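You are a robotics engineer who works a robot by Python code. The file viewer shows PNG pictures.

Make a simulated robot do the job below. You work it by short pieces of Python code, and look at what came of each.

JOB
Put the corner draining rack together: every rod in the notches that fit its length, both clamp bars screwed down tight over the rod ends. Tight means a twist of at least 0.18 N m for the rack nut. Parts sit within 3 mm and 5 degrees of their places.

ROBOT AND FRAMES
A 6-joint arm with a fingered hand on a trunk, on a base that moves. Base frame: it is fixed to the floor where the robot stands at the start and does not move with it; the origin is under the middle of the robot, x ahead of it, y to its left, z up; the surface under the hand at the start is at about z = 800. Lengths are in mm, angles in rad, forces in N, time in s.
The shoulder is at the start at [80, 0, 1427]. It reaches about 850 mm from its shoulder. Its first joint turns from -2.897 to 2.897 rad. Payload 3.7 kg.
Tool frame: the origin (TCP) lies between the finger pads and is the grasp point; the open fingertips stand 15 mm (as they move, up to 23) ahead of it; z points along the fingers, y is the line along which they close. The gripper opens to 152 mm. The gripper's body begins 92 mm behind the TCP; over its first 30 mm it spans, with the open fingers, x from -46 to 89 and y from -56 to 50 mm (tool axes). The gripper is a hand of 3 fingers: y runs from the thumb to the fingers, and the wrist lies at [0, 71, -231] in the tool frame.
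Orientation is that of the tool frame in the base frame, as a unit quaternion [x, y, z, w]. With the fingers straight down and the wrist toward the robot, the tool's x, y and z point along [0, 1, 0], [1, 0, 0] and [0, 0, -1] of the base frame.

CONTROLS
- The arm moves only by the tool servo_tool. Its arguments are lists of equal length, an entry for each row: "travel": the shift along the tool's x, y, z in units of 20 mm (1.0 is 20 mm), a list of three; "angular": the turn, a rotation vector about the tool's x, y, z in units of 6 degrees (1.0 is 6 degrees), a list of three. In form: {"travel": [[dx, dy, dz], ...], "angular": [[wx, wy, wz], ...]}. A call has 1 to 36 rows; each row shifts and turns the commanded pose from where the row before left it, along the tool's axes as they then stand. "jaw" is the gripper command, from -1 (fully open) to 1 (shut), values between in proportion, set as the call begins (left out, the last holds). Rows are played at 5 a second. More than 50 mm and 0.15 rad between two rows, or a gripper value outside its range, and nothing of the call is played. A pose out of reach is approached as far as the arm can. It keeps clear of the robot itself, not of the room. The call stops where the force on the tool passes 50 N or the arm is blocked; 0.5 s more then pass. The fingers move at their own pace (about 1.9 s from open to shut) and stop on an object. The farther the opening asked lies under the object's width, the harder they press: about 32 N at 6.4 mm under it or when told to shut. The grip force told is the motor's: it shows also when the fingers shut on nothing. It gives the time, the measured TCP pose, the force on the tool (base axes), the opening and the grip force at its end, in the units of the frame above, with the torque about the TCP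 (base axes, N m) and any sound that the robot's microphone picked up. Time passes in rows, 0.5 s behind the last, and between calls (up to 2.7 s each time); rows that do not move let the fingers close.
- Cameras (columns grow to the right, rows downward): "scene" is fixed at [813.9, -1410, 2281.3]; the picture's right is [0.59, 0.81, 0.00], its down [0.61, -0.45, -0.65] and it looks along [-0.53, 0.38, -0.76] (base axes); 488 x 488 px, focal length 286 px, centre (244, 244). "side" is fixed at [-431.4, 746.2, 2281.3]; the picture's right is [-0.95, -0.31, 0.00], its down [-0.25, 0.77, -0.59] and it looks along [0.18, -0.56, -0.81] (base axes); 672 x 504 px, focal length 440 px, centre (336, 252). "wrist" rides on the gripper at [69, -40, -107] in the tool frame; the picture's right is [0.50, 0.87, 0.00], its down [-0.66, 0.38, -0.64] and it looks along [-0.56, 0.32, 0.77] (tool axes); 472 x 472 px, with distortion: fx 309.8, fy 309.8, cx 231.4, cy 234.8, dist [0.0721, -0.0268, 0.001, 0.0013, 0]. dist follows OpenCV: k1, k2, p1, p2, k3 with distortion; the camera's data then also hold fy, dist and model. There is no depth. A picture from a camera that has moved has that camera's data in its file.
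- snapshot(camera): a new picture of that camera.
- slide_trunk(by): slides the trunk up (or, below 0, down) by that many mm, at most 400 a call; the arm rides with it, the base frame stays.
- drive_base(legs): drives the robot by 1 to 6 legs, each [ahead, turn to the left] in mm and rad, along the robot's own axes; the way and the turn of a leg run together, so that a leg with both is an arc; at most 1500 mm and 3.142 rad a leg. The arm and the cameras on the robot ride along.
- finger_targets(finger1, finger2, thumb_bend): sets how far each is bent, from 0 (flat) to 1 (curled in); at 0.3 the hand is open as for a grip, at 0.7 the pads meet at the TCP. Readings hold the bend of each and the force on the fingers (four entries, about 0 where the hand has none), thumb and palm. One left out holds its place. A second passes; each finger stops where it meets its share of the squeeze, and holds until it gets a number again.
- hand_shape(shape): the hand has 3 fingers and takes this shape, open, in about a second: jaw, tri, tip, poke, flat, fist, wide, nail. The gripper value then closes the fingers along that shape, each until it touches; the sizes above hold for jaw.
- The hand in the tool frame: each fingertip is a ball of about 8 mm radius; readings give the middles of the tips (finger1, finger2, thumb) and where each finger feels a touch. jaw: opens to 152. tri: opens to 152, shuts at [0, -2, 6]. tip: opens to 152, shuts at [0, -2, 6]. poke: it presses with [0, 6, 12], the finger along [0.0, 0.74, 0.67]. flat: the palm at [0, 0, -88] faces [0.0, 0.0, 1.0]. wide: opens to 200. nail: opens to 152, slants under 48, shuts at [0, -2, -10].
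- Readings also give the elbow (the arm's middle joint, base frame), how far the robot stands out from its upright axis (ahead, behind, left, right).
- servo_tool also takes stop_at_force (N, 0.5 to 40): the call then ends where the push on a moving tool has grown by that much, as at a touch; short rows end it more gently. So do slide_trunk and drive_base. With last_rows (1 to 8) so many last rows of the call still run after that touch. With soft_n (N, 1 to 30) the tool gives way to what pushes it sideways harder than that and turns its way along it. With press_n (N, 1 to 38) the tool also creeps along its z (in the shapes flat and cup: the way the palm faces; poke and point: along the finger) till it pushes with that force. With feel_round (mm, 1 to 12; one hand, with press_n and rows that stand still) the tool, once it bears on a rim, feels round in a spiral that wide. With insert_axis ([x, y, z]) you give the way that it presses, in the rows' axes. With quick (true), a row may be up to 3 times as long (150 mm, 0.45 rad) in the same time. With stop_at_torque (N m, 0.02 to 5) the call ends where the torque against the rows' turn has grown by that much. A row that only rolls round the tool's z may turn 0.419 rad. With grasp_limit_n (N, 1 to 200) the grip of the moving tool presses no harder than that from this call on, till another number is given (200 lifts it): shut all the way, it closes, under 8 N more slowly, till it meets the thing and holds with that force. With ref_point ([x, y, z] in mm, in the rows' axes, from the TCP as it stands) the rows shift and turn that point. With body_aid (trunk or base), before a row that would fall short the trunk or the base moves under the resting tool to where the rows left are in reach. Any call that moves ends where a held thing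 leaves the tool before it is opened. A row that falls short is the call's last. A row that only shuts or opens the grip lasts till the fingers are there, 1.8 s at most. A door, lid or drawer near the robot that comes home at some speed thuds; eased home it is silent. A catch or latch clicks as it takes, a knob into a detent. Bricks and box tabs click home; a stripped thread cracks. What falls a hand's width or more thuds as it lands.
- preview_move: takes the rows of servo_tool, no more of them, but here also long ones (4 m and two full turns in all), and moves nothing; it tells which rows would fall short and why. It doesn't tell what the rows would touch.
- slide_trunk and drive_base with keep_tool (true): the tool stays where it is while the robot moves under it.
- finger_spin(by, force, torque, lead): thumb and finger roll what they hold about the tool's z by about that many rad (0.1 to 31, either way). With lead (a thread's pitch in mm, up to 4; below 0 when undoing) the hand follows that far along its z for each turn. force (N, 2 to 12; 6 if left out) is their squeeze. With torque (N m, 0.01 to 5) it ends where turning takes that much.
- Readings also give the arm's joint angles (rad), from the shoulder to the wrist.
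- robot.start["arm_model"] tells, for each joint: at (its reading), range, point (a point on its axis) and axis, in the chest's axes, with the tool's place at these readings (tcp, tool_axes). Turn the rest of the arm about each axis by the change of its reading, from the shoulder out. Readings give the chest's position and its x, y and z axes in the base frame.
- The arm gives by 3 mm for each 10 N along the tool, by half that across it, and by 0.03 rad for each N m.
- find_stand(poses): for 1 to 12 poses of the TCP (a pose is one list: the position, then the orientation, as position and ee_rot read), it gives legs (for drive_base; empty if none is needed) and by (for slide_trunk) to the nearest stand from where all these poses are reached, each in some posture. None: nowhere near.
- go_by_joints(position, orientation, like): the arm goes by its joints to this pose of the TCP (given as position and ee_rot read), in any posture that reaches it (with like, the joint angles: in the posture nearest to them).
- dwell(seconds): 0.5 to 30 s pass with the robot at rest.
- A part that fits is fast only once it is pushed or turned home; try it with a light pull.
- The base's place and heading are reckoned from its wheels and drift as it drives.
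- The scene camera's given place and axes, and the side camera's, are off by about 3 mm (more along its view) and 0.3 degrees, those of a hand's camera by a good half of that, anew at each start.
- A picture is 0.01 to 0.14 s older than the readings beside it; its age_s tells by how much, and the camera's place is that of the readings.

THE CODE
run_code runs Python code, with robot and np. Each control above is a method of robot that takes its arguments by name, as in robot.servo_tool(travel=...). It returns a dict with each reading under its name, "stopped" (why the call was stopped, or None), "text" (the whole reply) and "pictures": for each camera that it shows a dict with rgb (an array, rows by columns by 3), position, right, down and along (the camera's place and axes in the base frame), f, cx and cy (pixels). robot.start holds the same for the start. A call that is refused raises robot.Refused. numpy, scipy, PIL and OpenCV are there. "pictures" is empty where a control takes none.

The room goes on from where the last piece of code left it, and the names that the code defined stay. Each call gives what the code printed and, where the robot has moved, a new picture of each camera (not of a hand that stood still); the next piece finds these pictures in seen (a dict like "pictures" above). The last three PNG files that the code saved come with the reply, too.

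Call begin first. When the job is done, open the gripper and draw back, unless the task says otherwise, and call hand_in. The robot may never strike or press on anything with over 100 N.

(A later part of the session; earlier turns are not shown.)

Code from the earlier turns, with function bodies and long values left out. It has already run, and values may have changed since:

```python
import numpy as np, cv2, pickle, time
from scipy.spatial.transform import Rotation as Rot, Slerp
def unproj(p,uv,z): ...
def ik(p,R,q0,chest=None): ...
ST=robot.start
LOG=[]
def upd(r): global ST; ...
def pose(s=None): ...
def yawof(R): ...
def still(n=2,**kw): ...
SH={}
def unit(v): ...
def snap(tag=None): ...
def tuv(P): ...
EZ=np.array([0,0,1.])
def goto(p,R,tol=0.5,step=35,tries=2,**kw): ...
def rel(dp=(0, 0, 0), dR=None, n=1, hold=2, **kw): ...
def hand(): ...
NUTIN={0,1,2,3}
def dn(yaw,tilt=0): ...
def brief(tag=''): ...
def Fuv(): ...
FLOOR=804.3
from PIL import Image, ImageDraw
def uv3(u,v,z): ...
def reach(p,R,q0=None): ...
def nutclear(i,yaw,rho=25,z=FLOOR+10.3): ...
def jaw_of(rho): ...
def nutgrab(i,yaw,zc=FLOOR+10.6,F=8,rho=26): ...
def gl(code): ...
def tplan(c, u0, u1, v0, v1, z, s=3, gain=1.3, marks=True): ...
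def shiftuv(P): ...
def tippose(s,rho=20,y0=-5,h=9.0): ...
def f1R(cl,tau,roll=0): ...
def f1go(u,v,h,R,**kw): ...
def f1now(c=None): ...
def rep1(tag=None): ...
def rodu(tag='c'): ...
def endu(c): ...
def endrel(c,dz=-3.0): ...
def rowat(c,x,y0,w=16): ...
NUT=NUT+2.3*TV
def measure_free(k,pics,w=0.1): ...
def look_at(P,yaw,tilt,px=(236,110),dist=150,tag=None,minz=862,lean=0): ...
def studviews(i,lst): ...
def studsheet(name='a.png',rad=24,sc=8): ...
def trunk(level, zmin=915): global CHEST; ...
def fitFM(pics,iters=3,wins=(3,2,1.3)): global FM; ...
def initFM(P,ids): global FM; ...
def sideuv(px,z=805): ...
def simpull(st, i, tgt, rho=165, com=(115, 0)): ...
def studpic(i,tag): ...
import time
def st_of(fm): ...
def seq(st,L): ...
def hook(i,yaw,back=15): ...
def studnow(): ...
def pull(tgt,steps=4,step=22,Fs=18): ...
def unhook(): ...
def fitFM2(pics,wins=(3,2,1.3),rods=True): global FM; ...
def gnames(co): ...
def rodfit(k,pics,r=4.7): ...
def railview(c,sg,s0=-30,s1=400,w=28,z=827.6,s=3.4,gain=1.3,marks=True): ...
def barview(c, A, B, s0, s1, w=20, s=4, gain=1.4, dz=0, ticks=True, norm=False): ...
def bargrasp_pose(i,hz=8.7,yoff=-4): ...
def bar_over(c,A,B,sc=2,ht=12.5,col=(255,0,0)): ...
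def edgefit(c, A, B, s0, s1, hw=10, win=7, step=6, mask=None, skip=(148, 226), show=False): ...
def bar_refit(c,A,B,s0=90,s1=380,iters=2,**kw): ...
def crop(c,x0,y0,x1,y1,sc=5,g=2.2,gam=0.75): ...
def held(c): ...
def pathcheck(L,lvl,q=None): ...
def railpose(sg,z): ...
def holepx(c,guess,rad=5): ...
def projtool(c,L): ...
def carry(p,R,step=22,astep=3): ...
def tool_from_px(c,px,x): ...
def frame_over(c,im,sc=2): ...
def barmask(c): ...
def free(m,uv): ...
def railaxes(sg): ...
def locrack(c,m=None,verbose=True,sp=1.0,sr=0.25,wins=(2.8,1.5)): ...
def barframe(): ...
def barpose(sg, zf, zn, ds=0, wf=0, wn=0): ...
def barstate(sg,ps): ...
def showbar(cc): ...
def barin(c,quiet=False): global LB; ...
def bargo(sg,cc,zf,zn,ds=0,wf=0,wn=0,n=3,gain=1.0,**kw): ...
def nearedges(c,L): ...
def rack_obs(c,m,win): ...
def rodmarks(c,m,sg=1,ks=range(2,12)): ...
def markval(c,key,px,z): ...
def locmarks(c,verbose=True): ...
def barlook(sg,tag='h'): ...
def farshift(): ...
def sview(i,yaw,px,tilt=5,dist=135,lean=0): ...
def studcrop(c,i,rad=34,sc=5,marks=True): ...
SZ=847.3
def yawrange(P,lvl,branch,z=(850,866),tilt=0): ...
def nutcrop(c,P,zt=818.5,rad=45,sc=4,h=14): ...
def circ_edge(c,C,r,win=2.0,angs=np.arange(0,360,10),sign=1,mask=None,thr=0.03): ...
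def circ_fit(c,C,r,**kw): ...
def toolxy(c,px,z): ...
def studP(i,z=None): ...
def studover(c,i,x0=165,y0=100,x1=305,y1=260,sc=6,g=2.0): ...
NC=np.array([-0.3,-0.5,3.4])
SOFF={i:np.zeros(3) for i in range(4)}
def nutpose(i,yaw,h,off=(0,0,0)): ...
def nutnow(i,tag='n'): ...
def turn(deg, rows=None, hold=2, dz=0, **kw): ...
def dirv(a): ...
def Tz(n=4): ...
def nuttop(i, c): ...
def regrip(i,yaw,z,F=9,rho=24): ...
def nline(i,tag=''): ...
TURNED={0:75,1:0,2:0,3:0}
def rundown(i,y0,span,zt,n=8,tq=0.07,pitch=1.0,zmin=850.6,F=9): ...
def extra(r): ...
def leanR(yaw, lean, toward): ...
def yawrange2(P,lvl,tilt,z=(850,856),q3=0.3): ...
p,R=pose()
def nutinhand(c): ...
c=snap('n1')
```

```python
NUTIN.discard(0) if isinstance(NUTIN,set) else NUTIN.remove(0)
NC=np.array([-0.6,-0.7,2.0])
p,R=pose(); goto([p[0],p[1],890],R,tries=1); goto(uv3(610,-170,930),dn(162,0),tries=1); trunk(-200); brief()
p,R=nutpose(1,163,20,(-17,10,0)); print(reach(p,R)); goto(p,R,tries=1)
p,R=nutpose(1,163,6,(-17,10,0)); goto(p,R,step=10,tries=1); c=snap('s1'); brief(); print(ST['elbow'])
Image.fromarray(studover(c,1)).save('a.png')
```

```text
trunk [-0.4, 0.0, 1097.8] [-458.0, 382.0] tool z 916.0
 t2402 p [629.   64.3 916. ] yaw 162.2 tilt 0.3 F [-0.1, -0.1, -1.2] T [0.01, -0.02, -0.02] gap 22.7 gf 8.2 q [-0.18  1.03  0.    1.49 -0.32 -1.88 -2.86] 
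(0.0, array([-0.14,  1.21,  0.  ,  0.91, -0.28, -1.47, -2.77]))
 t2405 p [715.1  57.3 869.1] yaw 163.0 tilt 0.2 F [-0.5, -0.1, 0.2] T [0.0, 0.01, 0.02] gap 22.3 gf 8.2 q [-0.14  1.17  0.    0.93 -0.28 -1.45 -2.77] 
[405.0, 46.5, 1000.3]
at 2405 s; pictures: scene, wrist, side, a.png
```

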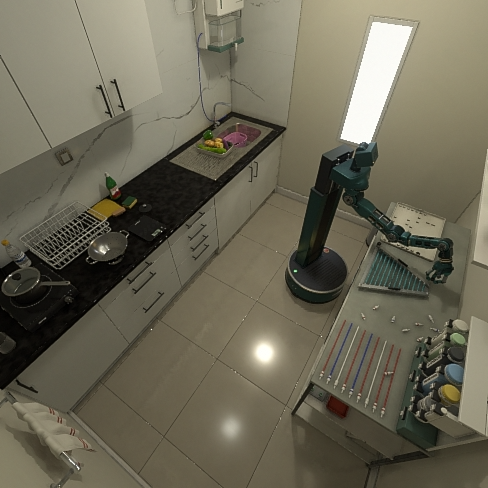

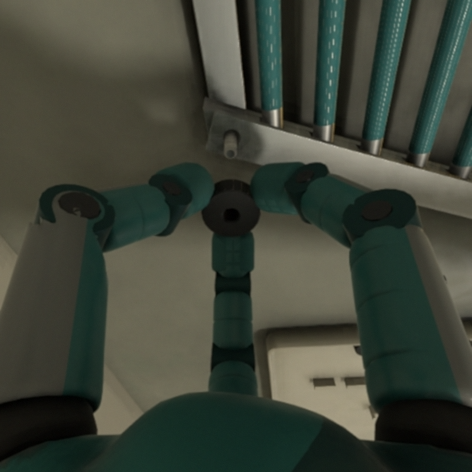

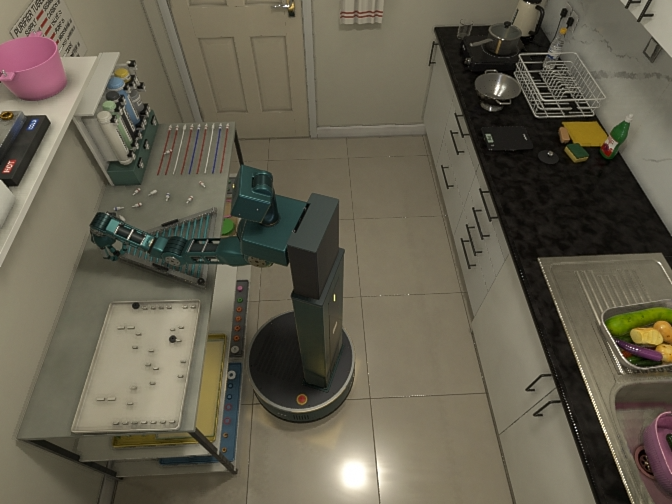

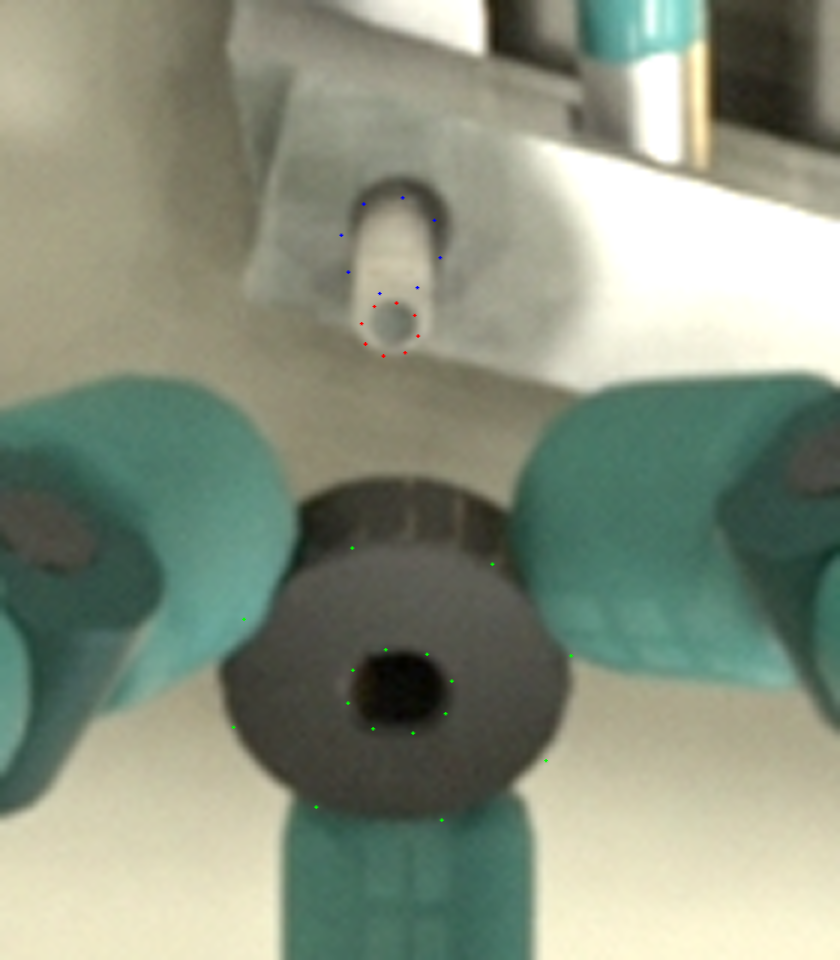

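```python
def setoff(i,c,px6): 
    X=unproj(c,np.array([165+(px6[0]+.5)/6-.5,100+(px6[1]+.5)/6-.5]),SZ); SOFF[i]=(X-studP(i))*[1,1,0]; print('SOFF',tuv(SOFF[i]))
setoff(1,c,(394,323))
def nutdown(i,yaw,tilt=0):
    p,R=nutpose(i,yaw,3); goto(p,R,step=8,tries=3,tol=0.4); d=nutnow(i)
    for k in range(5):
        r=rel(np.r_[-d[:2]*0.7,-min(5,max(1.5,d[2]+12))],n=3,hold=3,stop_at_force=3); 
        if r['stopped']: still(3)
        d=nutnow(i)
        if d[2]<-10.5 or ST['mean force'][2]>2.2: break
    return d
d=nutdown(1,164)
Image.fromarray(studover(SH['n'],1)).save('a.png')
```

```text
SOFF [-0.41 -0.46]
  nut bottom from stud top (u,v,z) [-0.16 -0.14  3.4 ] yaw 164.3 F [-0.01, -0.09, -0.23] Tz 0.03 ff [6.7, 6.8, 6.7]
  nut bottom from stud top (u,v,z) [-0.    0.41 -1.5 ] yaw 164.3 F [-0.12, -0.18, 0.16] Tz 0.01 ff [6.7, 7.5, 7.3]
  nut bottom from stud top (u,v,z) [-0.85  0.48 -7.07] yaw 164.3 F [-0.32, 0.0, -0.02] Tz 0.02 ff [6.5, 7.2, 7.1]
  nut bottom from stud top (u,v,z) [  0.48   0.02 -11.12] yaw 164.3 F [-1.37, 1.65, -0.82] Tz 0.00 ff [6.2, 7.4, 6.5]
at 2414 s; pictures: scene, wrist, side, a.png
```

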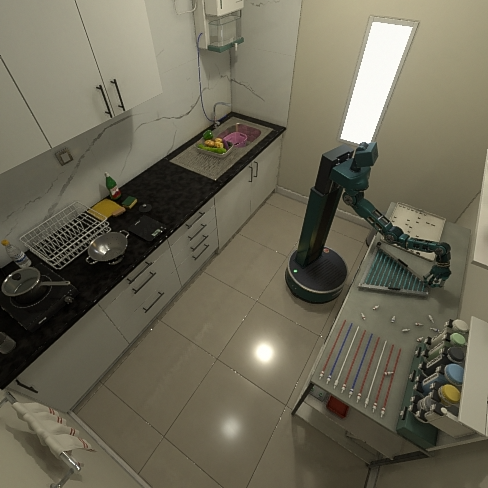

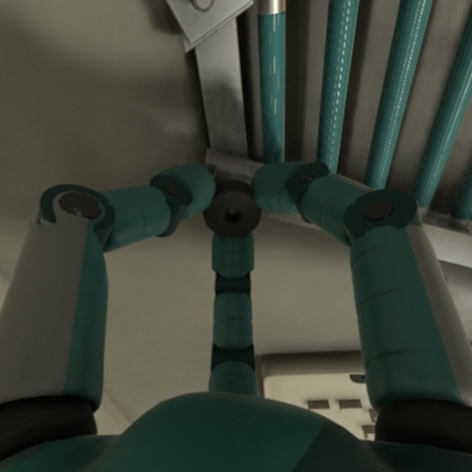

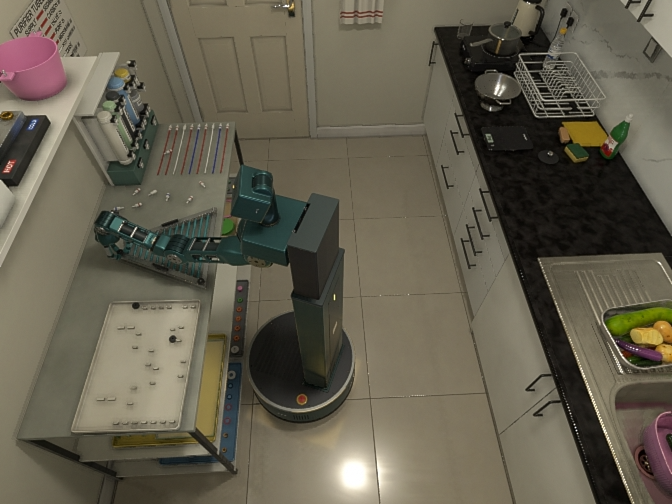

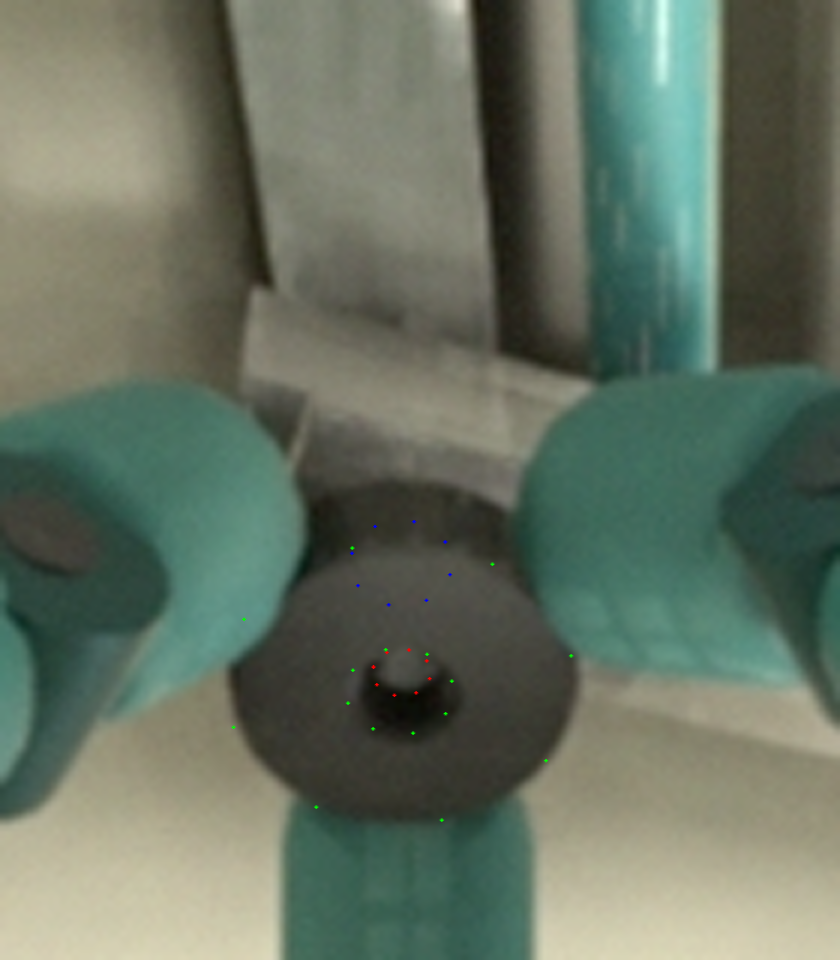

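```python
f=np.array(ST['mean force'])*[1,1,0]; rel(f*0.3,n=1,hold=1); SOFF[1]=SOFF[1]+unit(f)*0.4
r=turn(35,rows=6,press_n=3,stop_at_torque=0.12); extra(r); d=nutnow(1); TURNED[1]=35
rel(EZ*1.5,n=2,hold=4); d=nutnow(1)
if ST['mean force'][2]>-1: rel(EZ*1.0,n=2,hold=4); d=nutnow(1)
NC=np.array([-0.4,-0.6,3.0])
t0=time.time()
if ST['mean force'][2]<-1:
    zt,c=rundown(1,165,36,853.2,n=12); print(time.time()-t0,zt)
    Image.fromarray(studover(c,1)).save('a.png')
```

```text
nut bottom from stud top (u,v,z) [  0.17  -0.36 -12.54] yaw 129.0 F [-0.91, 0.97, 2.48] Tz -0.01 ff [7.2, 7.5, 7.3]
  nut bottom from stud top (u,v,z) [  0.2   -0.19 -12.58] yaw 129.0 F [-0.35, 0.41, 2.61] Tz 0.00 ff [7.2, 7.4, 7.5]
  nut bottom from stud top (u,v,z) [  0.12  -0.15 -12.13] yaw 129.1 F [-0.93, 0.7, 0.67] Tz 0.01 ff [7.1, 7.1, 7.1]
at 2420 s; pictures: scene, wrist, side
```

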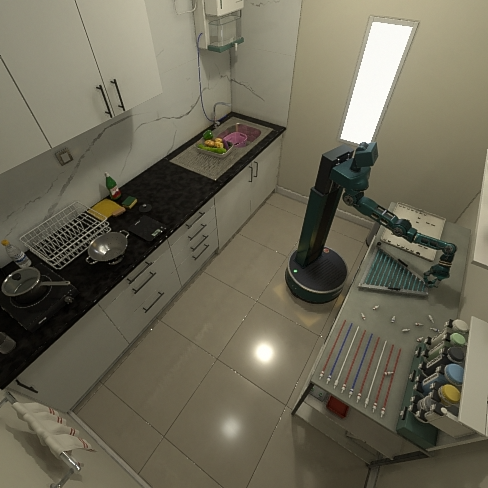

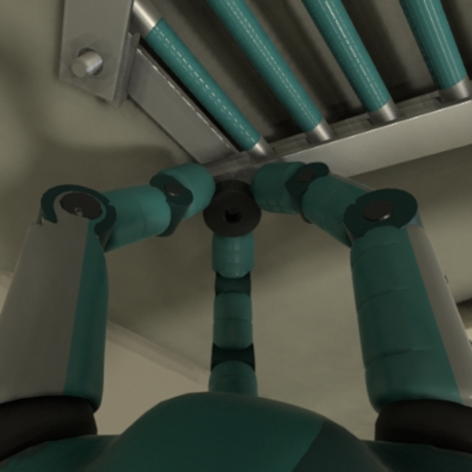

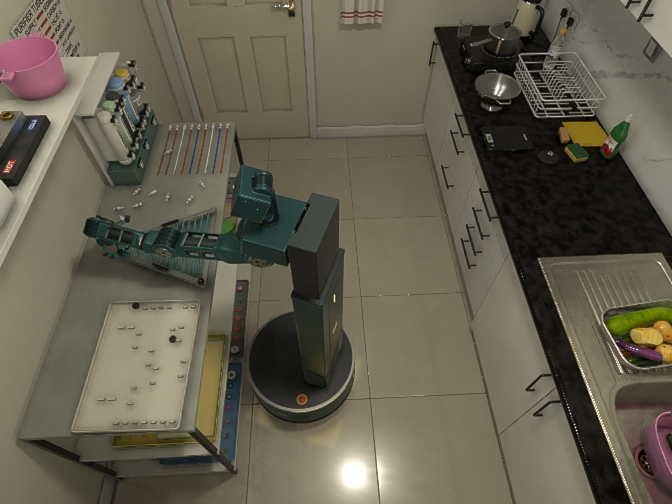

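```python
t0=time.time(); zt,c=rundown(1,165,36,853.2,n=15); print(time.time()-t0,zt)
Image.fromarray(studover(c,1)).save('a.png')
```

```text
71° top 849.9 -0.0 yaw 129 z 852.0 off [-1.  -0.8] F [-0.1  1.4  0.1] Tz 0.04 ff [5.9, 6.5, 5.5] gap 22.1 
107° top 849.9 -0.1 yaw 129 z 852.6 off [ 0.5 -0.1] F [-0.5  0.7  0.2] Tz 0.07 ff [7.5, 8.3, 7.3] gap 23.4 
143° top 849.0 -0.2 yaw 129 z 852.7 off [-1.3  0.4] F [0.5 0.7 0. ] Tz 0.04 ff [6.6, 8.0, 6.5] gap 23.0 
179° top 849.7 0.4 yaw 129 z 853.0 off [0.7 0.2] F [-0.4  1.  -0. ] Tz 0.00 ff [4.9, 4.9, 4.3] gap 23.8 
214° top 849.3 -0.0 yaw 129 z 852.2 off [-0.1 -0.5] F [0.3 0.8 0.5] Tz 0.00 ff [4.3, 6.1, 6.0] gap 22.4 
250° top 849.8 0.0 yaw 129 z 852.3 off [ 0.  -0.8] F [-0.3  0.9 -0.1] Tz 0.11 ff [5.5, 7.1, 5.9] gap 21.5 
286° top 849.1 -0.3 yaw 129 z 851.5 off [-0.8 -1.7] F [-0.4  0.1  0.4] Tz 0.00 ff [7.7, 8.9, 9.7] gap 20.4 
322° top 848.7 0.2 yaw 129 z 851.7 off [-0.8 -0.1] F [0.2 0.8 0.4] Tz 0.04 ff [5.0, 5.9, 5.2] gap 22.9 
358° top 848.1 0.0 yaw 129 z 849.9 off [-0.2 -0.1] F [2.4 1.8 0.4] Tz 0.04 ff [7.5, 10.0, 7.8] gap 20.6 
394° top 849.1 0.1 yaw 129 z 851.0 off [-0.8 -1.3] F [ 0.4  0.8 -0.1] Tz -0.01 ff [7.3, 9.0, 8.8] gap 20.0 
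430° top 848.1 0.3 yaw 129 z 851.9 off [-0.8 -1.2] F [ 0.3 -0.1 -0.2] Tz 0.04 ff [7.9, 7.7, 8.2] gap 20.1 
466° top 849.0 -0.1 yaw 129 z 851.5 off [0.3 0. ] F [0.6 1.1 0.2] Tz 0.02 ff [6.7, 7.3, 6.8] gap 23.9 
502° top 848.7 -0.3 yaw 129 z 850.5 off [ 0.7 -0. ] F [ 0.3  1.  -0. ] Tz 0.01 ff [5.6, 7.2, 5.8] gap 23.4 
537° top 847.9 -0.3 yaw 129 z 851.6 off [ 0.6 -0.1] F [-0.3  1.1 -0.1] Tz 0.01 ff [5.3, 5.4, 4.1] gap 24.5 
573° top 848.4 -0.0 yaw 129 z 850.6 off [-0.  -1.2] F [ 0.1 -0.5 -0.1] Tz 0.04 ff [6.2, 7.4, 7.4] gap 20.1 
152.33449172973633 851.6999999999997
at 2523 s; pictures: scene, wrist, side, a.png
```

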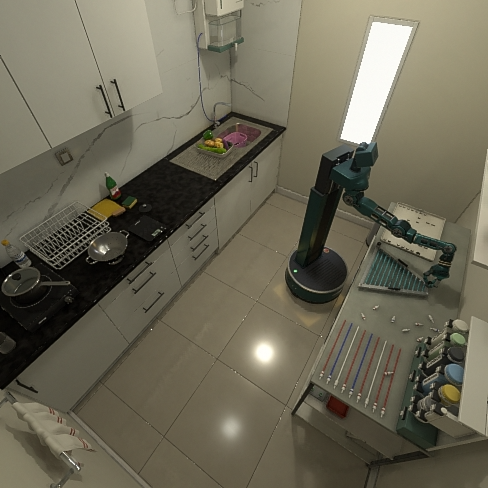

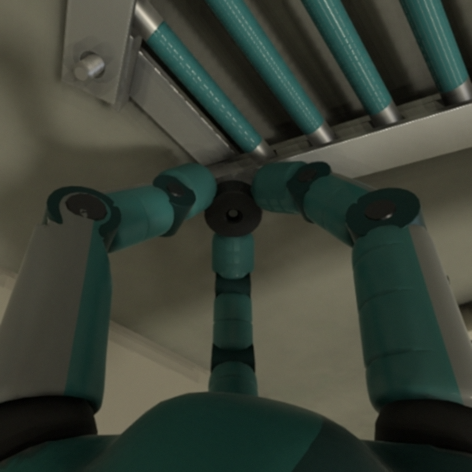

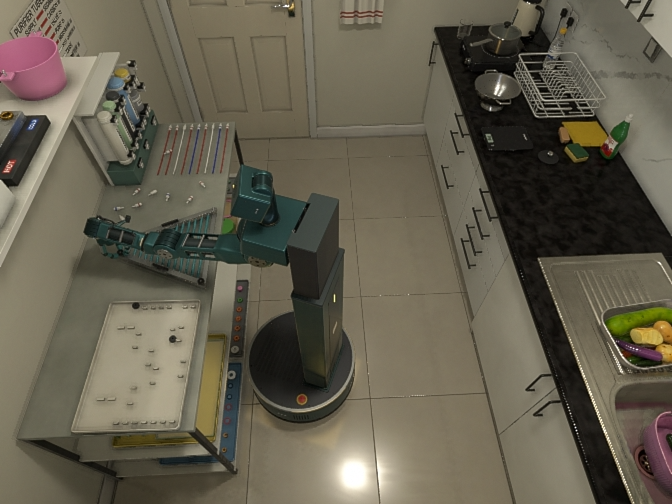

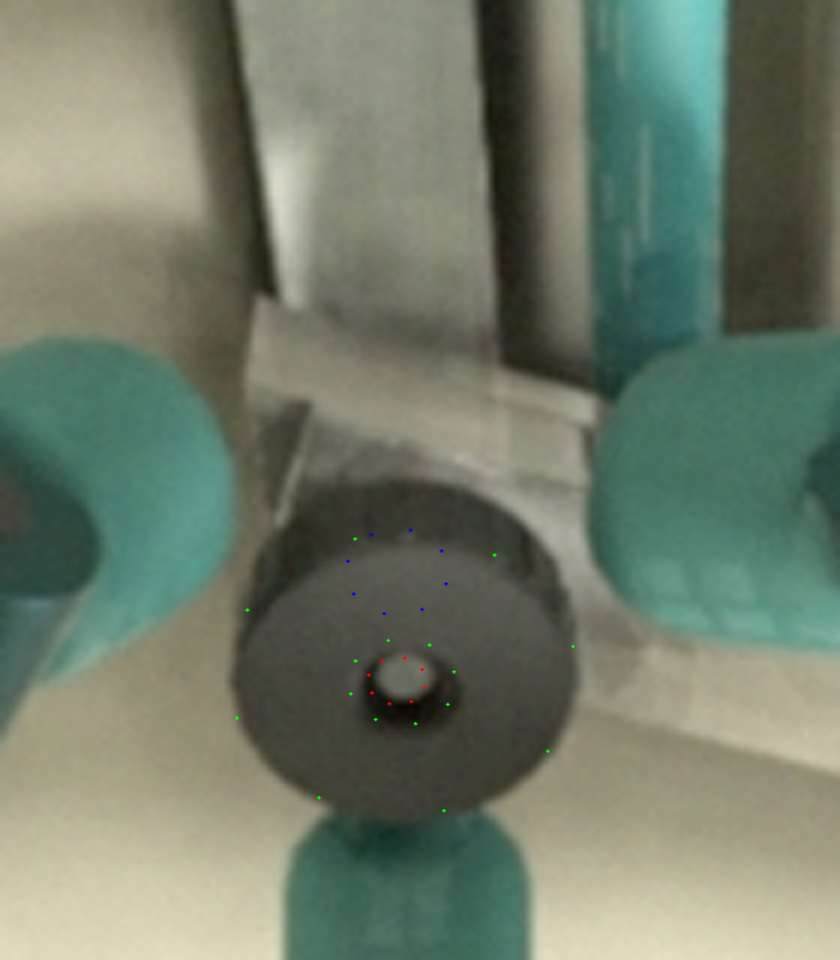

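```python
zt,c=rundown(1,165,36,zt,n=18)
Image.fromarray(studover(c,1)).save('a.png')
```

```text
609° top 848.5 -0.3 yaw 129 z 851.2 off [-0.4  0. ] F [ 0.9 -0.8  0. ] Tz 0.02 ff [7.8, 8.3, 8.8] gap 21.1 
645° top 848.8 0.4 yaw 129 z 851.0 off [-1.1  0.4] F [-0.   0.7 -0.4] Tz 0.03 ff [5.9, 6.7, 6.7] gap 19.5 
681° top 848.0 0.2 yaw 129 z 850.2 off [-0.3 -0.2] F [-0.1  0.4  0.4] Tz 0.07 ff [5.6, 5.7, 5.4] gap 22.7 
717° top 847.9 -0.0 yaw 129 z 850.7 off [-0.3 -0. ] F [-0.6  0.8  0. ] Tz 0.02 ff [7.9, 7.7, 7.1] gap 22.5 
753° top 848.2 -0.5 yaw 129 z 852.2 off [ 0.1 -0.6] F [-0.   0.5  0.3] Tz 0.03 ff [4.7, 5.2, 4.0] gap 24.2 
789° top 846.9 -0.1 yaw 129 z 849.9 off [-0.9 -0.8] F [ 0.1  0.5 -0.1] Tz 0.05 ff [7.4, 8.0, 7.0] gap 23.4 
825° top 847.9 -0.4 yaw 129 z 850.4 off [0.4 0.3] F [-0.7  0.8  0.2] Tz 0.02 ff [5.4, 5.9, 5.3] gap 20.8 
860° top 848.3 -0.1 yaw 129 z 849.8 off [ 0.9 -0.2] F [-1.   0.4 -0.1] Tz 0.01 ff [8.0, 7.4, 6.7] gap 23.0 
896° top 847.6 -0.1 yaw 129 z 849.9 off [-0.6 -0.3] F [ 1.2  2.4 -0.1] Tz -0.01 ff [5.7, 8.4, 6.0] gap 23.6 
932° top 847.7 -0.3 yaw 129 z 849.4 off [ 0.1 -0.7] F [-0.5  0.5  0.3] Tz 0.03 ff [6.9, 6.9, 6.6] gap 24.0 
968° top 848.2 -0.3 yaw 129 z 850.1 off [-0.  1.] F [-0.5  1.5 -0.1] Tz 0.02 ff [5.5, 6.0, 4.7] gap 22.7 
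1004° top 846.9 0.2 yaw 129 z 849.9 off [ 0.1 -0.2] F [ 0.8 -1.1 -0.3] Tz 0.02 ff [7.4, 8.1, 8.6] gap 21.9 
1040° top 847.0 -0.2 yaw 129 z 850.3 off [ 0.7 -1.2] F [ 0.4 -0.4 -0.2] Tz 0.00 ff [5.8, 6.0, 7.0] gap 20.4 
1076° top 847.5 -0.1 yaw 129 z 849.9 off [ 0.8 -0.7] F [-0.   0.7  0.1] Tz 0.02 ff [5.5, 5.6, 5.2] gap 21.8 
1112° top 846.6 -0.1 yaw 129 z 849.8 off [-0.   0.5] F [ 0.8  1.3 -0.4] Tz 0.01 ff [5.6, 6.1, 5.3] gap 22.4 
1148° top 846.5 0.0 yaw 129 z 849.9 off [ 1.3 -0.3] F [0.4 0.8 0.2] Tz 0.02 ff [4.7, 6.0, 5.4] gap 23.9 
1184° top 847.2 0.1 yaw 129 z 850.2 off [-0.3 -0.9] F [-0.7  1.4  0.1] Tz 0.02 ff [5.8, 6.7, 5.4] gap 22.5 
1220° top 846.0 0.0 yaw 129 z 850.2 off [-0.1 -1.1] F [-1.2  0.2 -0.1] Tz 0.04 ff [5.7, 5.3, 4.6] gap 22.3
at 2646 s; pictures: scene, wrist, side, a.png
```

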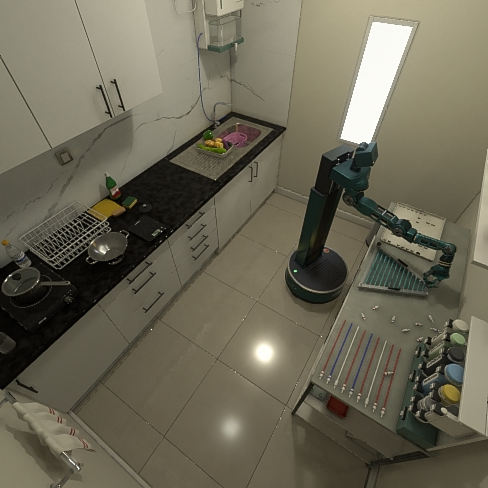

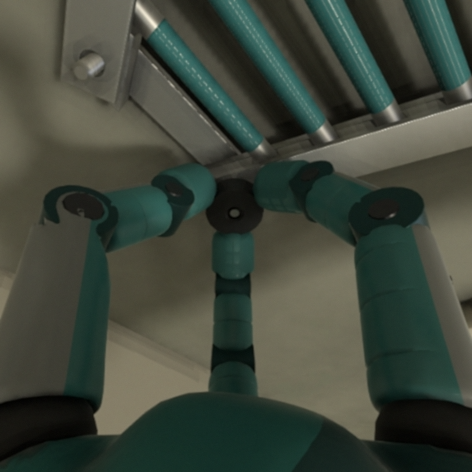

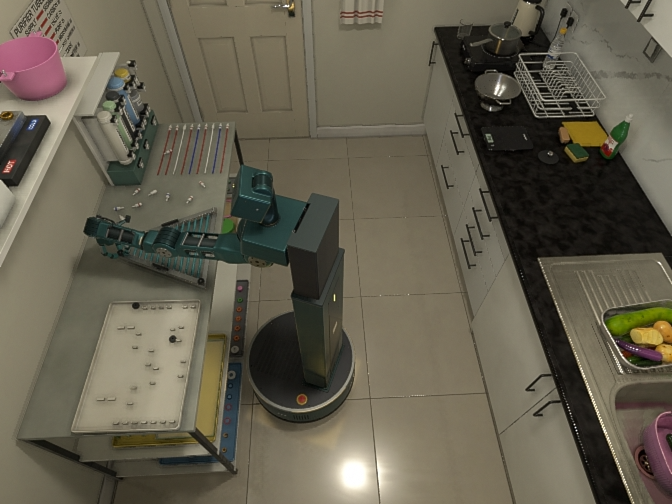

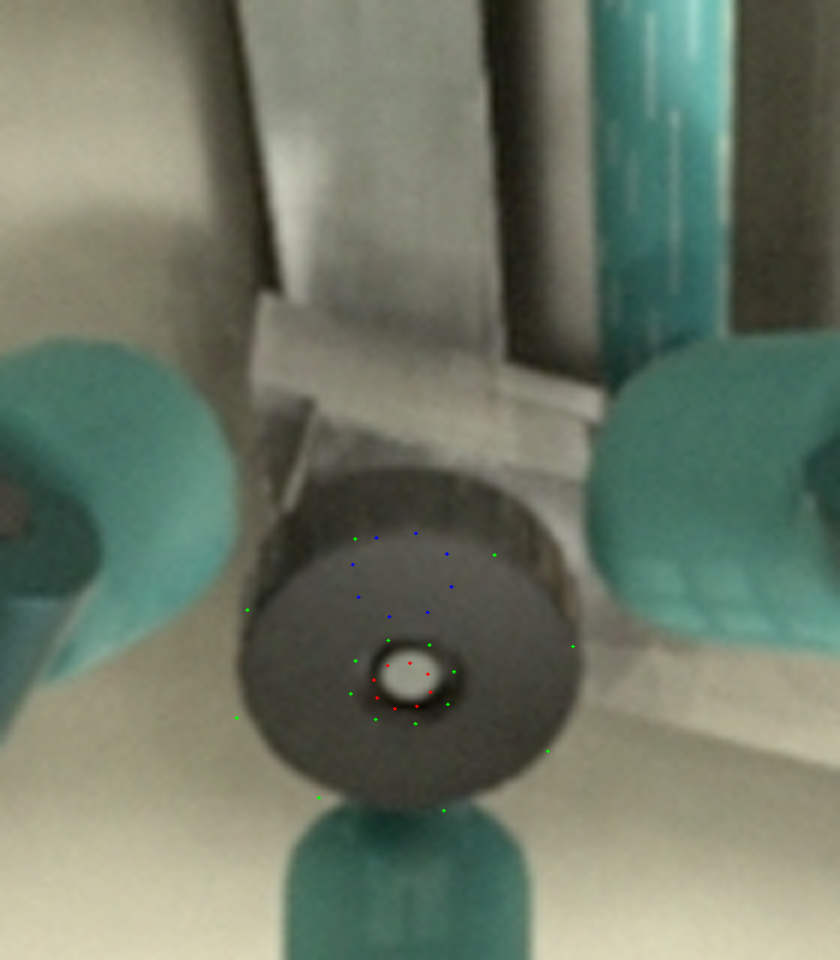

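```python
zt,c=rundown(1,165,36,850.6,n=14)
Image.fromarray(studover(c,1)).save('a.png')
```

```text
1256° top 846.4 -0.4 yaw 129 z 849.3 off [-1.7 -0.8] F [-0.2  1.4  0.1] Tz 0.00 ff [4.4, 7.1, 5.6] gap 21.4 
1291° top 846.4 0.1 yaw 129 z 849.3 off [-0.7 -0.1] F [-0.1  1.7 -0.2] Tz 0.02 ff [5.4, 6.7, 5.9] gap 19.7 
1327° top 845.9 -0.6 yaw 129 z 849.4 off [-0.4 -0.7] F [1.2 1.5 0.1] Tz 0.03 ff [6.5, 8.1, 7.2] gap 20.8 
1363° top 847.0 0.2 yaw 129 z 849.6 off [ 0.2 -0.3] F [-1.4  0.2  0. ] Tz 0.01 ff [8.5, 7.6, 7.8] gap 21.6 
1399° top 846.6 0.5 yaw 129 z 849.1 off [-0.8 -0.5] F [-0.9  0.6 -1.9] Tz 0.01 ff [8.0, 7.3, 7.4] gap 20.8 
1435° top 845.5 -0.2 yaw 129 z 850.6 off [ 0.7 -1.4] F [-2.  -0.4 -0.3] Tz 0.05 ff [7.4, 5.6, 6.7] gap 21.7 
1471° top 846.4 0.3 yaw 129 z 850.9 off [-2.  -0.4] F [-0.4  0.2 -0.3] Tz -0.01 ff [4.5, 5.1, 5.3] gap 23.4 
1506° top 845.4 -0.3 yaw 129 z 848.6 off [-0.  -0.8] F [-0.9  1.   0. ] Tz 0.06 ff [7.6, 7.0, 6.3] gap 23.2 
1542° top 845.9 -0.3 yaw 129 z 849.6 off [0.1 0.5] F [ 0.6 -0.2  0.2] Tz 0.04 ff [5.6, 5.6, 5.9] gap 21.7 
1578° top 845.7 -0.3 yaw 129 z 848.0 off [-0.4 -0.5] F [ 0.8 -1.5  0.2] Tz 0.06 ff [8.1, 8.6, 8.9] gap 20.5 stopped in row 5: the torque grew by the amount asked; the c
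at 2719 s; pictures: scene, wrist, side, a.png
```

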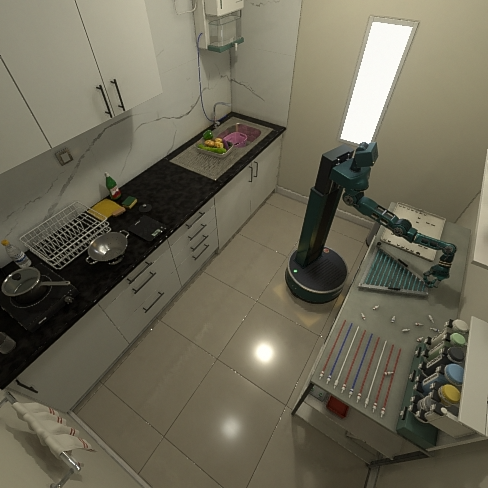

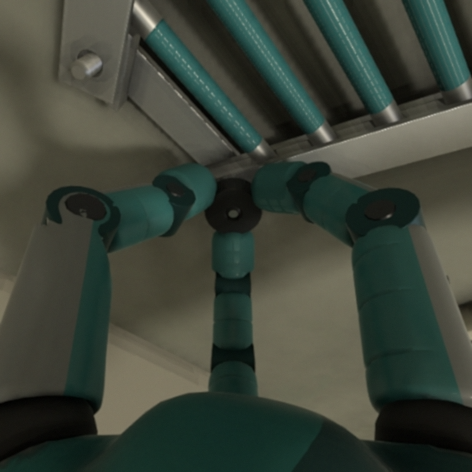

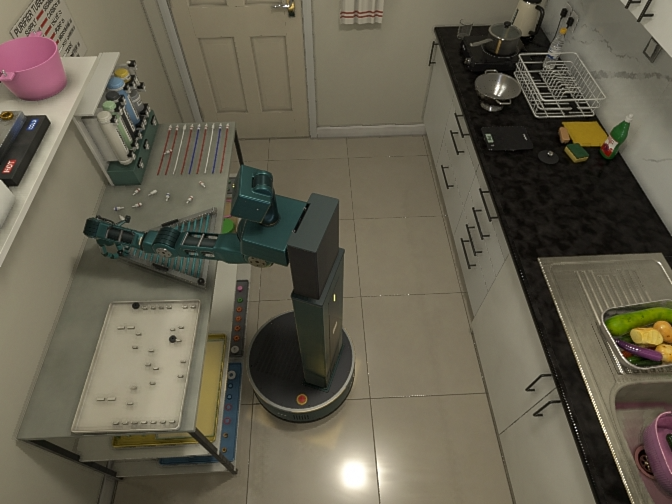

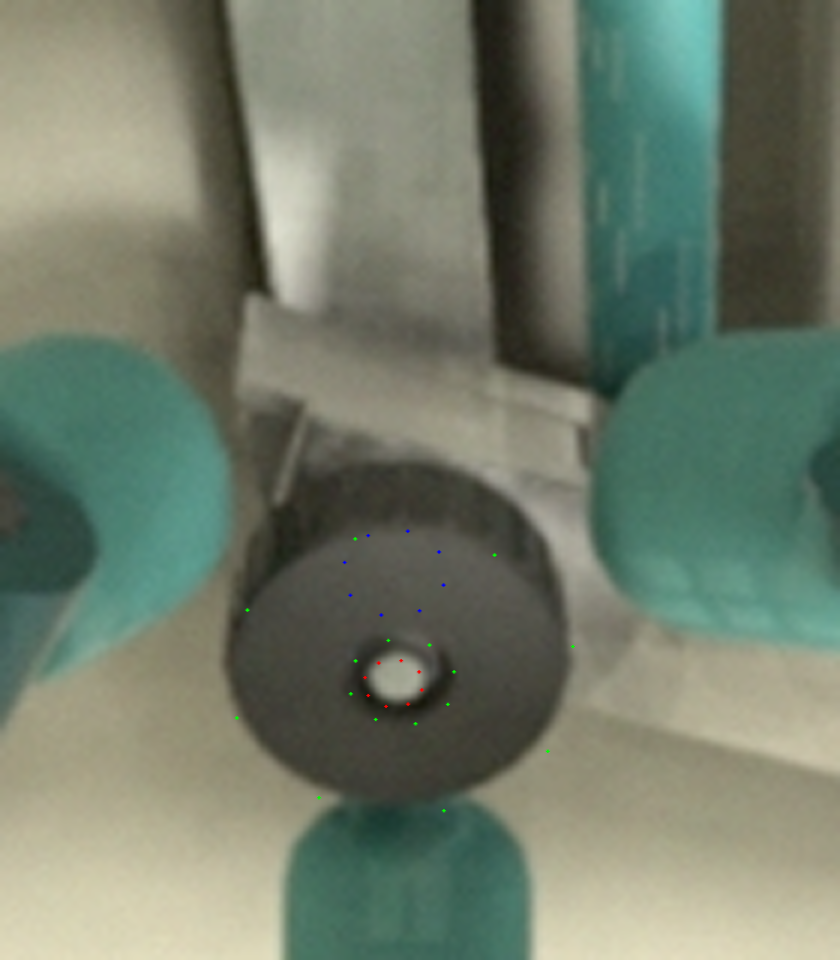

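```python
TQ={}
def tighten(i,y0,span,zt=850.4,goal=0.25,F=16,grips=3,tilt=0):
    for g in range(grips):
        regrip(i,y0,zt,F=F); nline(i,' grip'); base=Tz(4); print('   twist before turning %.3f'%base); used=0; t=base
        while used<span-2:
            st=float(np.clip((goal+0.01-t)/0.018,1.5,5)); st=min(st,span-used)
            ya=yawof(pose()[1]); r=turn(st,rows=3,stop_at_torque=0.2); dy=ya-yawof(pose()[1]); TURNED[i]+=dy; used+=max(dy,0.5)
            F_=Fuv(); extra(r); t=Tz(4 if t<0.15 else 8); print('   %.0f° twist %.3f'%(TURNED[i],t),'F',F_.round(1),'ff',ST['finger forces'][:2]+ST['finger forces'][4:5])
            if t>=goal: TQ[i]=t; return t
    return t
still(3,jaw=jaw_of(24)); print('free hand twist %.3f'%Tz(8))
t=tighten(1,165,35)
```

```text
free hand twist -0.001
 grip yaw 165 z 849.1 off [-0.8  0.7] F [ 0.3 -0.5  0.2] Tz -0.06 ff [13.6, 13.8, 15.5] gap 21.7 
   twist before turning -0.060
   1583° twist 0.048 F [-0.5  0.1  0.1] ff [14.6, 14.5, 15.1]
   1588° twist 0.062 F [-0.3  0.5  0. ] ff [14.4, 14.3, 14.6]
   1593° twist 0.060 F [-0.2 -0.7 -0.2] ff [14.0, 13.6, 14.0]
   1598° twist 0.082 F [0.5 0.1 0.1] ff [14.5, 13.9, 13.3]
   1603° twist 0.068 F [ 0.3  1.1 -0.2] ff [14.1, 14.6, 13.2]
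   1608° twist 0.090 F [ 1.1  1.5 -0.1] ff [14.0, 14.6, 13.2]
   1613° twist 0.098 F [ 0.4  1.7 -0.4] ff [13.6, 15.0, 13.1]
 grip yaw 165 z 849.2 off [-0.  -0.8] F [-0.3  0.9  0.1] Tz -0.04 ff [14.2, 15.1, 13.5] gap 22.2 
   twist before turning -0.045
   1618° twist 0.062 F [-1.7  0.6  0.1] ff [14.6, 14.9, 13.2]
   1623° twist 0.100 F [-1.7  1.  -0.1] ff [14.6, 14.5, 12.5]
   1628° twist 0.100 F [-1.8  0.8 -0.2] ff [14.8, 14.7, 12.9]
   1633° twist 0.133 F [-2.7  1.2 -0. ] ff [15.4, 14.6, 12.2]
   1638° twist 0.143 F [-3.5  1.9  0. ] ff [16.1, 15.2, 12.1]
   1643° twist 0.107 F [-3.6  2.6  0.2] ff [16.1, 14.9, 11.5]
   1647° twist 0.117 F [-3.3  1.9 -0. ] ff [16.1, 14.6, 12.4]
 grip yaw 165 z 849.8 off [-0.7 -2.2] F [-0.1  0.2 -0. ] Tz -0.03 ff [9.4, 10.1, 9.6] gap 22.7 
   twist before turning -0.035
   1652° twist 0.088 F [-0.1  0.2 -0. ] ff [13.0, 15.2, 15.1]
   1657° twist 0.128 F [1.7 1.  0. ] ff [13.2, 14.3, 14.1]
   1662° twist 0.130 F [0.7 0.6 0.3] ff [14.1, 14.1, 14.0]
   1667° twist 0.148 F [-0.5  0.2  0.5] ff [13.9, 13.6, 13.1]
   1672° twist 0.147 F [-0.7  0.4  0.3] ff [14.0, 13.4, 13.2]
   1677° twist 0.150 F [-1.   0.2 -0. ] ff [14.2, 13.3, 13.0]
   1681° twist 0.146 F [-0.5  0.6 -0.2] ff [14.5, 14.3, 13.2]
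at 2830 s; pictures: scene, wrist, side
```

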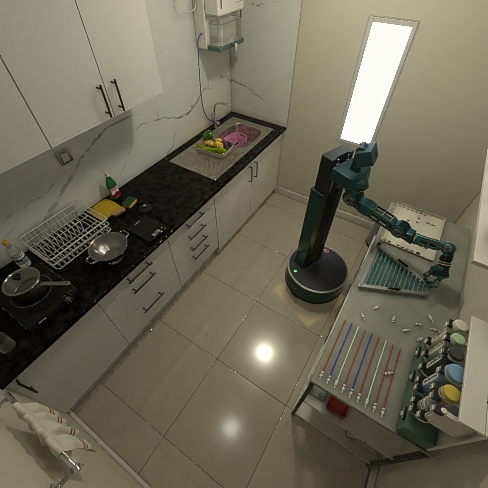

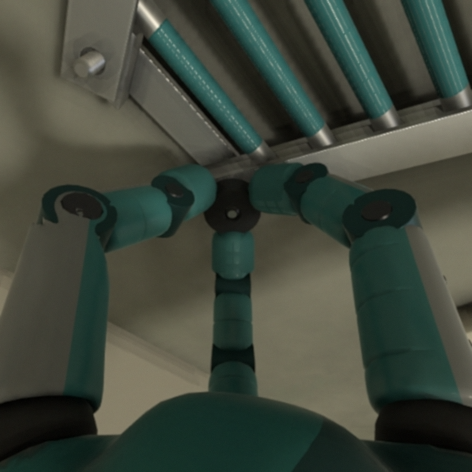

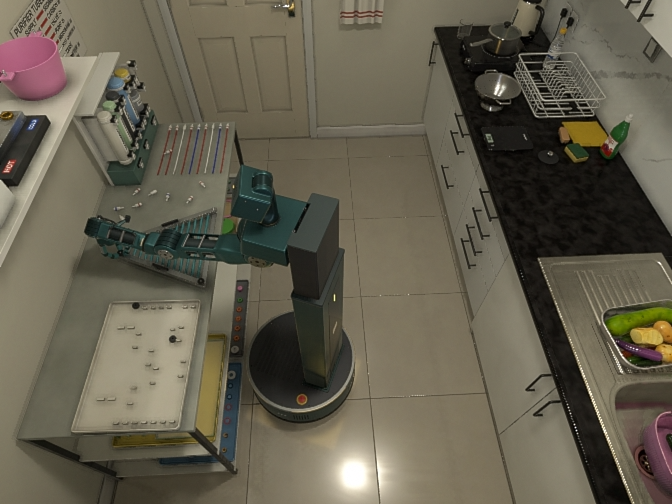

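```python
t=tighten(1,165,35,grips=4)
Image.fromarray(studover(SH['open'],1)).save('a.png')
```

```text
grip yaw 165 z 848.1 off [0.9 0.4] F [-0.1  0.2  0.1] Tz 0.02 ff [13.5, 14.3, 12.9] gap 23.0 
   twist before turning 0.028
   1686° twist 0.115 F [-1.5  0.5 -0.1] ff [14.1, 14.2, 12.6]
   1691° twist 0.160 F [-1.6  0.7 -0.3] ff [14.4, 14.4, 13.5]
   1696° twist 0.150 F [-1.   1.2 -0.3] ff [13.8, 14.3, 13.1]
   1700° twist 0.160 F [0.9 1.3 0.1] ff [14.0, 15.6, 13.7]
   1705° twist 0.156 F [0.8 1.8 0.2] ff [13.9, 15.5, 13.9]
   1710° twist 0.149 F [-1.4  0.5  0.1] ff [14.6, 14.5, 13.5]
   1715° twist 0.158 F [-2.2  0.8  0.3] ff [14.7, 14.6, 13.4]
 grip yaw 165 z 849.0 off [ 1.  -0.3] F [ 0.3 -0.1  0.2] Tz 0.01 ff [9.6, 10.4, 10.8] gap 20.8 
   twist before turning 0.028
   1719° twist 0.130 F [-0.6  0.5 -0.1] ff [13.6, 15.8, 14.9]
   1724° twist 0.170 F [ 2.5  0.6 -1.2] ff [13.4, 15.0, 16.0]
   1729° twist 0.189 F [ 0.9  1.4 -1.8] ff [13.1, 15.5, 15.7]
   1733° twist 0.166 F [ 2.3 -0.  -1.3] ff [12.9, 15.4, 15.7]
   1737° twist 0.188 F [2.1 0.3 0.2] ff [12.1, 15.1, 15.2]
   1741° twist 0.191 F [ 0.4  2.  -0.9] ff [12.6, 15.7, 15.0]
   1745° twist 0.175 F [1.1 2.  0.1] ff [12.6, 16.6, 15.8]
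   1750° twist 0.195 F [ 2.2  0.8 -0.5] ff [11.9, 15.8, 15.6]
 grip yaw 165 z 848.6 off [0.5 0.3] F [ 0.1 -0.4  0. ] Tz 0.02 ff [13.5, 13.4, 14.3] gap 23.6 
   twist before turning 0.020
   1754° twist 0.147 F [-1.3  0.5 -0.1] ff [14.3, 13.9, 14.4]
   1759° twist 0.190 F [ 0.6 -1.  -0.1] ff [14.7, 13.4, 15.3]
   1763° twist 0.179 F [-0.  -0.2  0. ] ff [14.3, 13.9, 13.9]
   1767° twist 0.194 F [1.5 0.5 0.3] ff [14.2, 14.9, 14.5]
   1771° twist 0.206 F [1.6 0.9 0.3] ff [14.4, 15.5, 14.7]
   1773° twist 0.190 F [1.7 1.4 0.1] ff [14.1, 15.4, 14.4]
   1777° twist 0.206 F [-0.7  1.   0. ] ff [13.6, 14.5, 15.4]
   1780° twist 0.205 F [-0.8  0.  -0.1] ff [14.9, 13.6, 13.7]
   1783° twist 0.206 F [-1.6 -0.2 -0.1] ff [15.5, 13.6, 14.3]
 grip yaw 165 z 850.1 off [ 1.1 -0.1] F [0.  0.2 0.2] Tz 0.01 ff [9.3, 10.3, 9.4] gap 21.2 
   twist before turning 0.035
   1787° twist 0.170 F [-0.7  0.3 -0.3] ff [13.5, 15.1, 14.7]
   1792° twist 0.226 F [-1.5  0.8 -1.8] ff [14.8, 15.3, 14.3]
   1794° twist 0.199 F [ 0.3 -1.3 -1.8] ff [14.7, 15.1, 15.7]
   1797° twist 0.220 F [-2.4  0.7 -2.2] ff [15.0, 16.8, 14.9]
   1800° twist 0.213 F [-2.2  0.6 -1.6] ff [14.6, 16.5, 15.1]
   1802° twist 0.206 F [-2.5  0.7 -2.3] ff [13.7, 16.2, 15.0]
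   1805° twist 0.211 F [-2.1  0.7 -1.9] ff [13.7, 16.0, 14.4]
   1808° twist 0.221 F [-2.7  0.3 -0.8] ff [13.6, 17.4, 14.9]
   1810° twist 0.212 F [-2.2  0.3 -2. ] ff [13.2, 16.7, 13.6]
   1812° twist 0.199 F [-3.   1.  -1.2] ff [13.7, 16.7, 13.1]
   1816° twist 0.139 F [-2.7  1.3 -1.8] ff [12.9, 15.6, 12.8]
at 3054 s; pictures: scene, wrist, side, a.png
```

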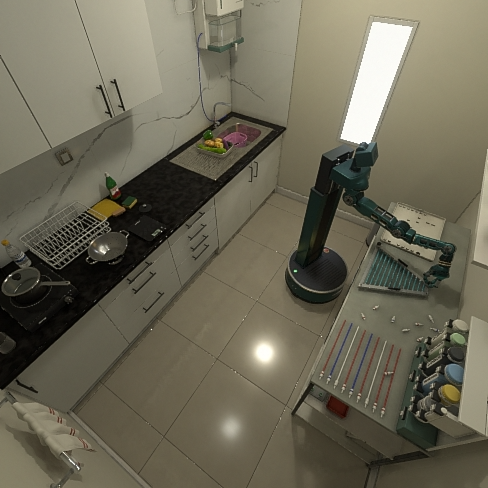

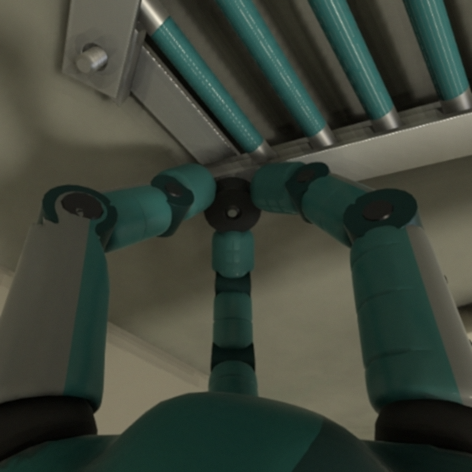

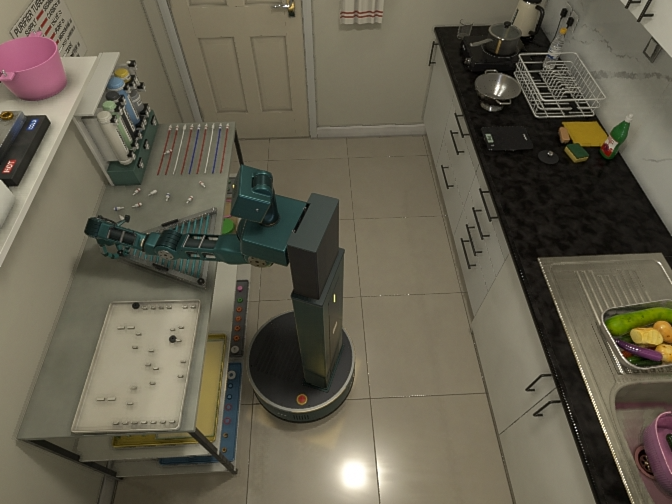

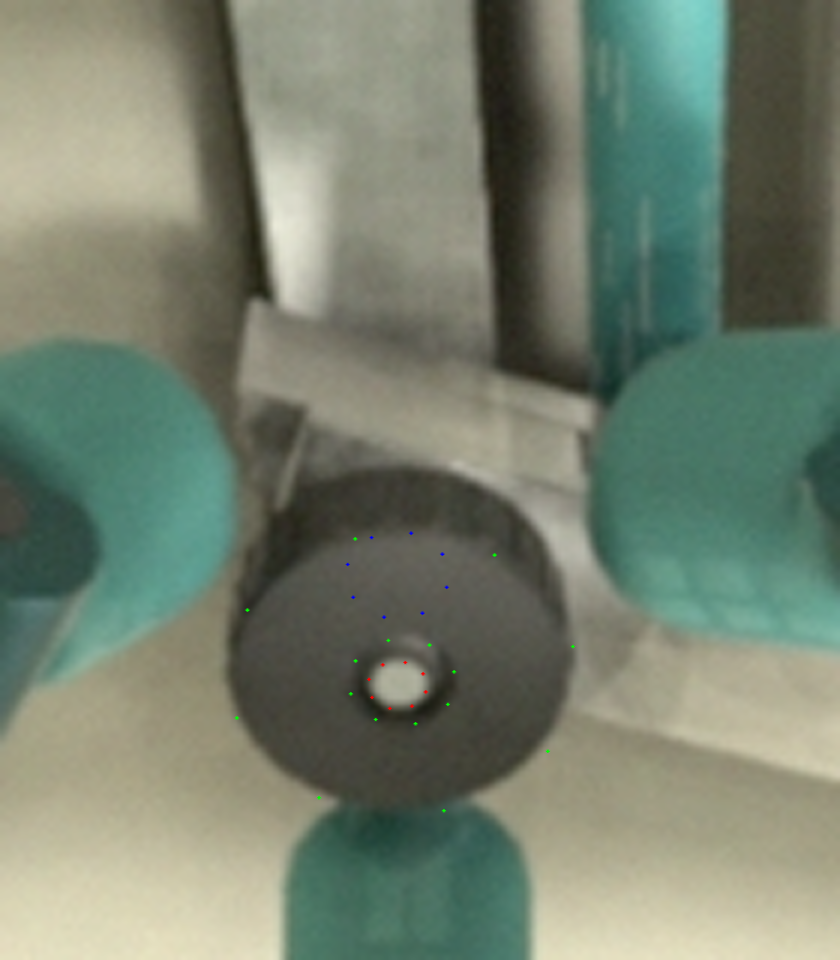

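```python
print(ST['text']); print(type(LOG), len(LOG) if hasattr(LOG,'__len__') else '')
try: print([l for x in LOG[-400:] for l in (x if isinstance(x,str) else x['text']).split('\n') if 'sound' in l or 'crack' in l or 'heard' in l])
except Exception as e: print(e, LOG[-1])
def Tz(n=4):
    v=[]
    for k in range(n): r=upd(robot.dwell(seconds=0.5)); extra(r); v.append(r['ft_torque'][2])
    return np.mean(v)
regrip(1,165,849.8,F=18); nline(1,' grip')
for k in range(4):
    ya=yawof(pose()[1]); r=turn(7,rows=4,stop_at_torque=0.3); TURNED[1]+=ya-yawof(pose()[1]); extra(r); nline(1); print('   %.0f twist %.3f'%(TURNED[1],Tz(6)))
```

```text
clock: 3054.1
position: [720.2, 37.8, 850.0]
ee_rot: [-0.352, 0.936, -0.001, 0.001]
force: [-3.2, -0.2, -1.9]
mean force: [-2.61, 0.01, -2.11]
ft_torque: [0.02, 0.01, 0.12]
finger_gap: 21.1
finger_force: 16.1
shape: tip
bend: [0.65, 0.64, 0.64]
finger forces: [12.9, 15.6, 0.1, 0.1, 12.8, 0.1]
fingertips: [[15.1, 9.4, 5.9], [-16.7, 8.9, 6.1], [-0.1, -18.2, 6.1]]
touch: [[10.7, 6.5, 5.6], [-12.5, 7.4, 6.1], [-0.8, -13.8, 6.0]]
joint angles: [-0.154, 1.299, 0.0, 0.56, -0.578, -1.456, -2.19]
elbow: [413.2, 51.7, 1039.4]
trunk travel left (down, up): [-458.0, 382.0]
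robot x, y, heading: [0.2, -1.5, -0.002]
stands out: [773.0, 268.0, 304.0, 304.0]
chest position: [0.1, -0.6, 1097.8]
chest axes: [[1.0, 0.0, -0.0004], [0.0, 1.0, -0.0001], [0.0004, 0.0001, 1.0]]
<class 'list'> 2422
[]
 grip yaw 165 z 849.8 off [-0.8 -1.1] F [-0.7 -0.  -0.2] Tz -0.01 ff [10.2, 12.2, 11.1] gap 23.3 
 yaw 158 z 849.5 off [-0.7 -0.7] F [-2.6  1.3 -0.1] Tz 0.08 ff [14.2, 17.4, 16.0] gap 23.3 
   1823 twist 0.107
 yaw 151 z 849.3 off [-1.3  0.1] F [ 1.4  1.6 -0.3] Tz 0.11 ff [14.0, 17.0, 15.4] gap 23.0 
   1830 twist 0.112
 yaw 144 z 849.4 off [-1.3 -0.2] F [ 0.3  2.8 -0. ] Tz 0.19 ff [15.9, 18.0, 15.6] gap 22.8 
   1836 twist 0.190
 yaw 137 z 849.4 off [-1.3 -0.1] F [-0.   2.4  0. ] Tz 0.29 ff [16.7, 17.9, 15.2] gap 22.8 
   1843 twist 0.265
at 3078 s; pictures: scene, wrist, side
```

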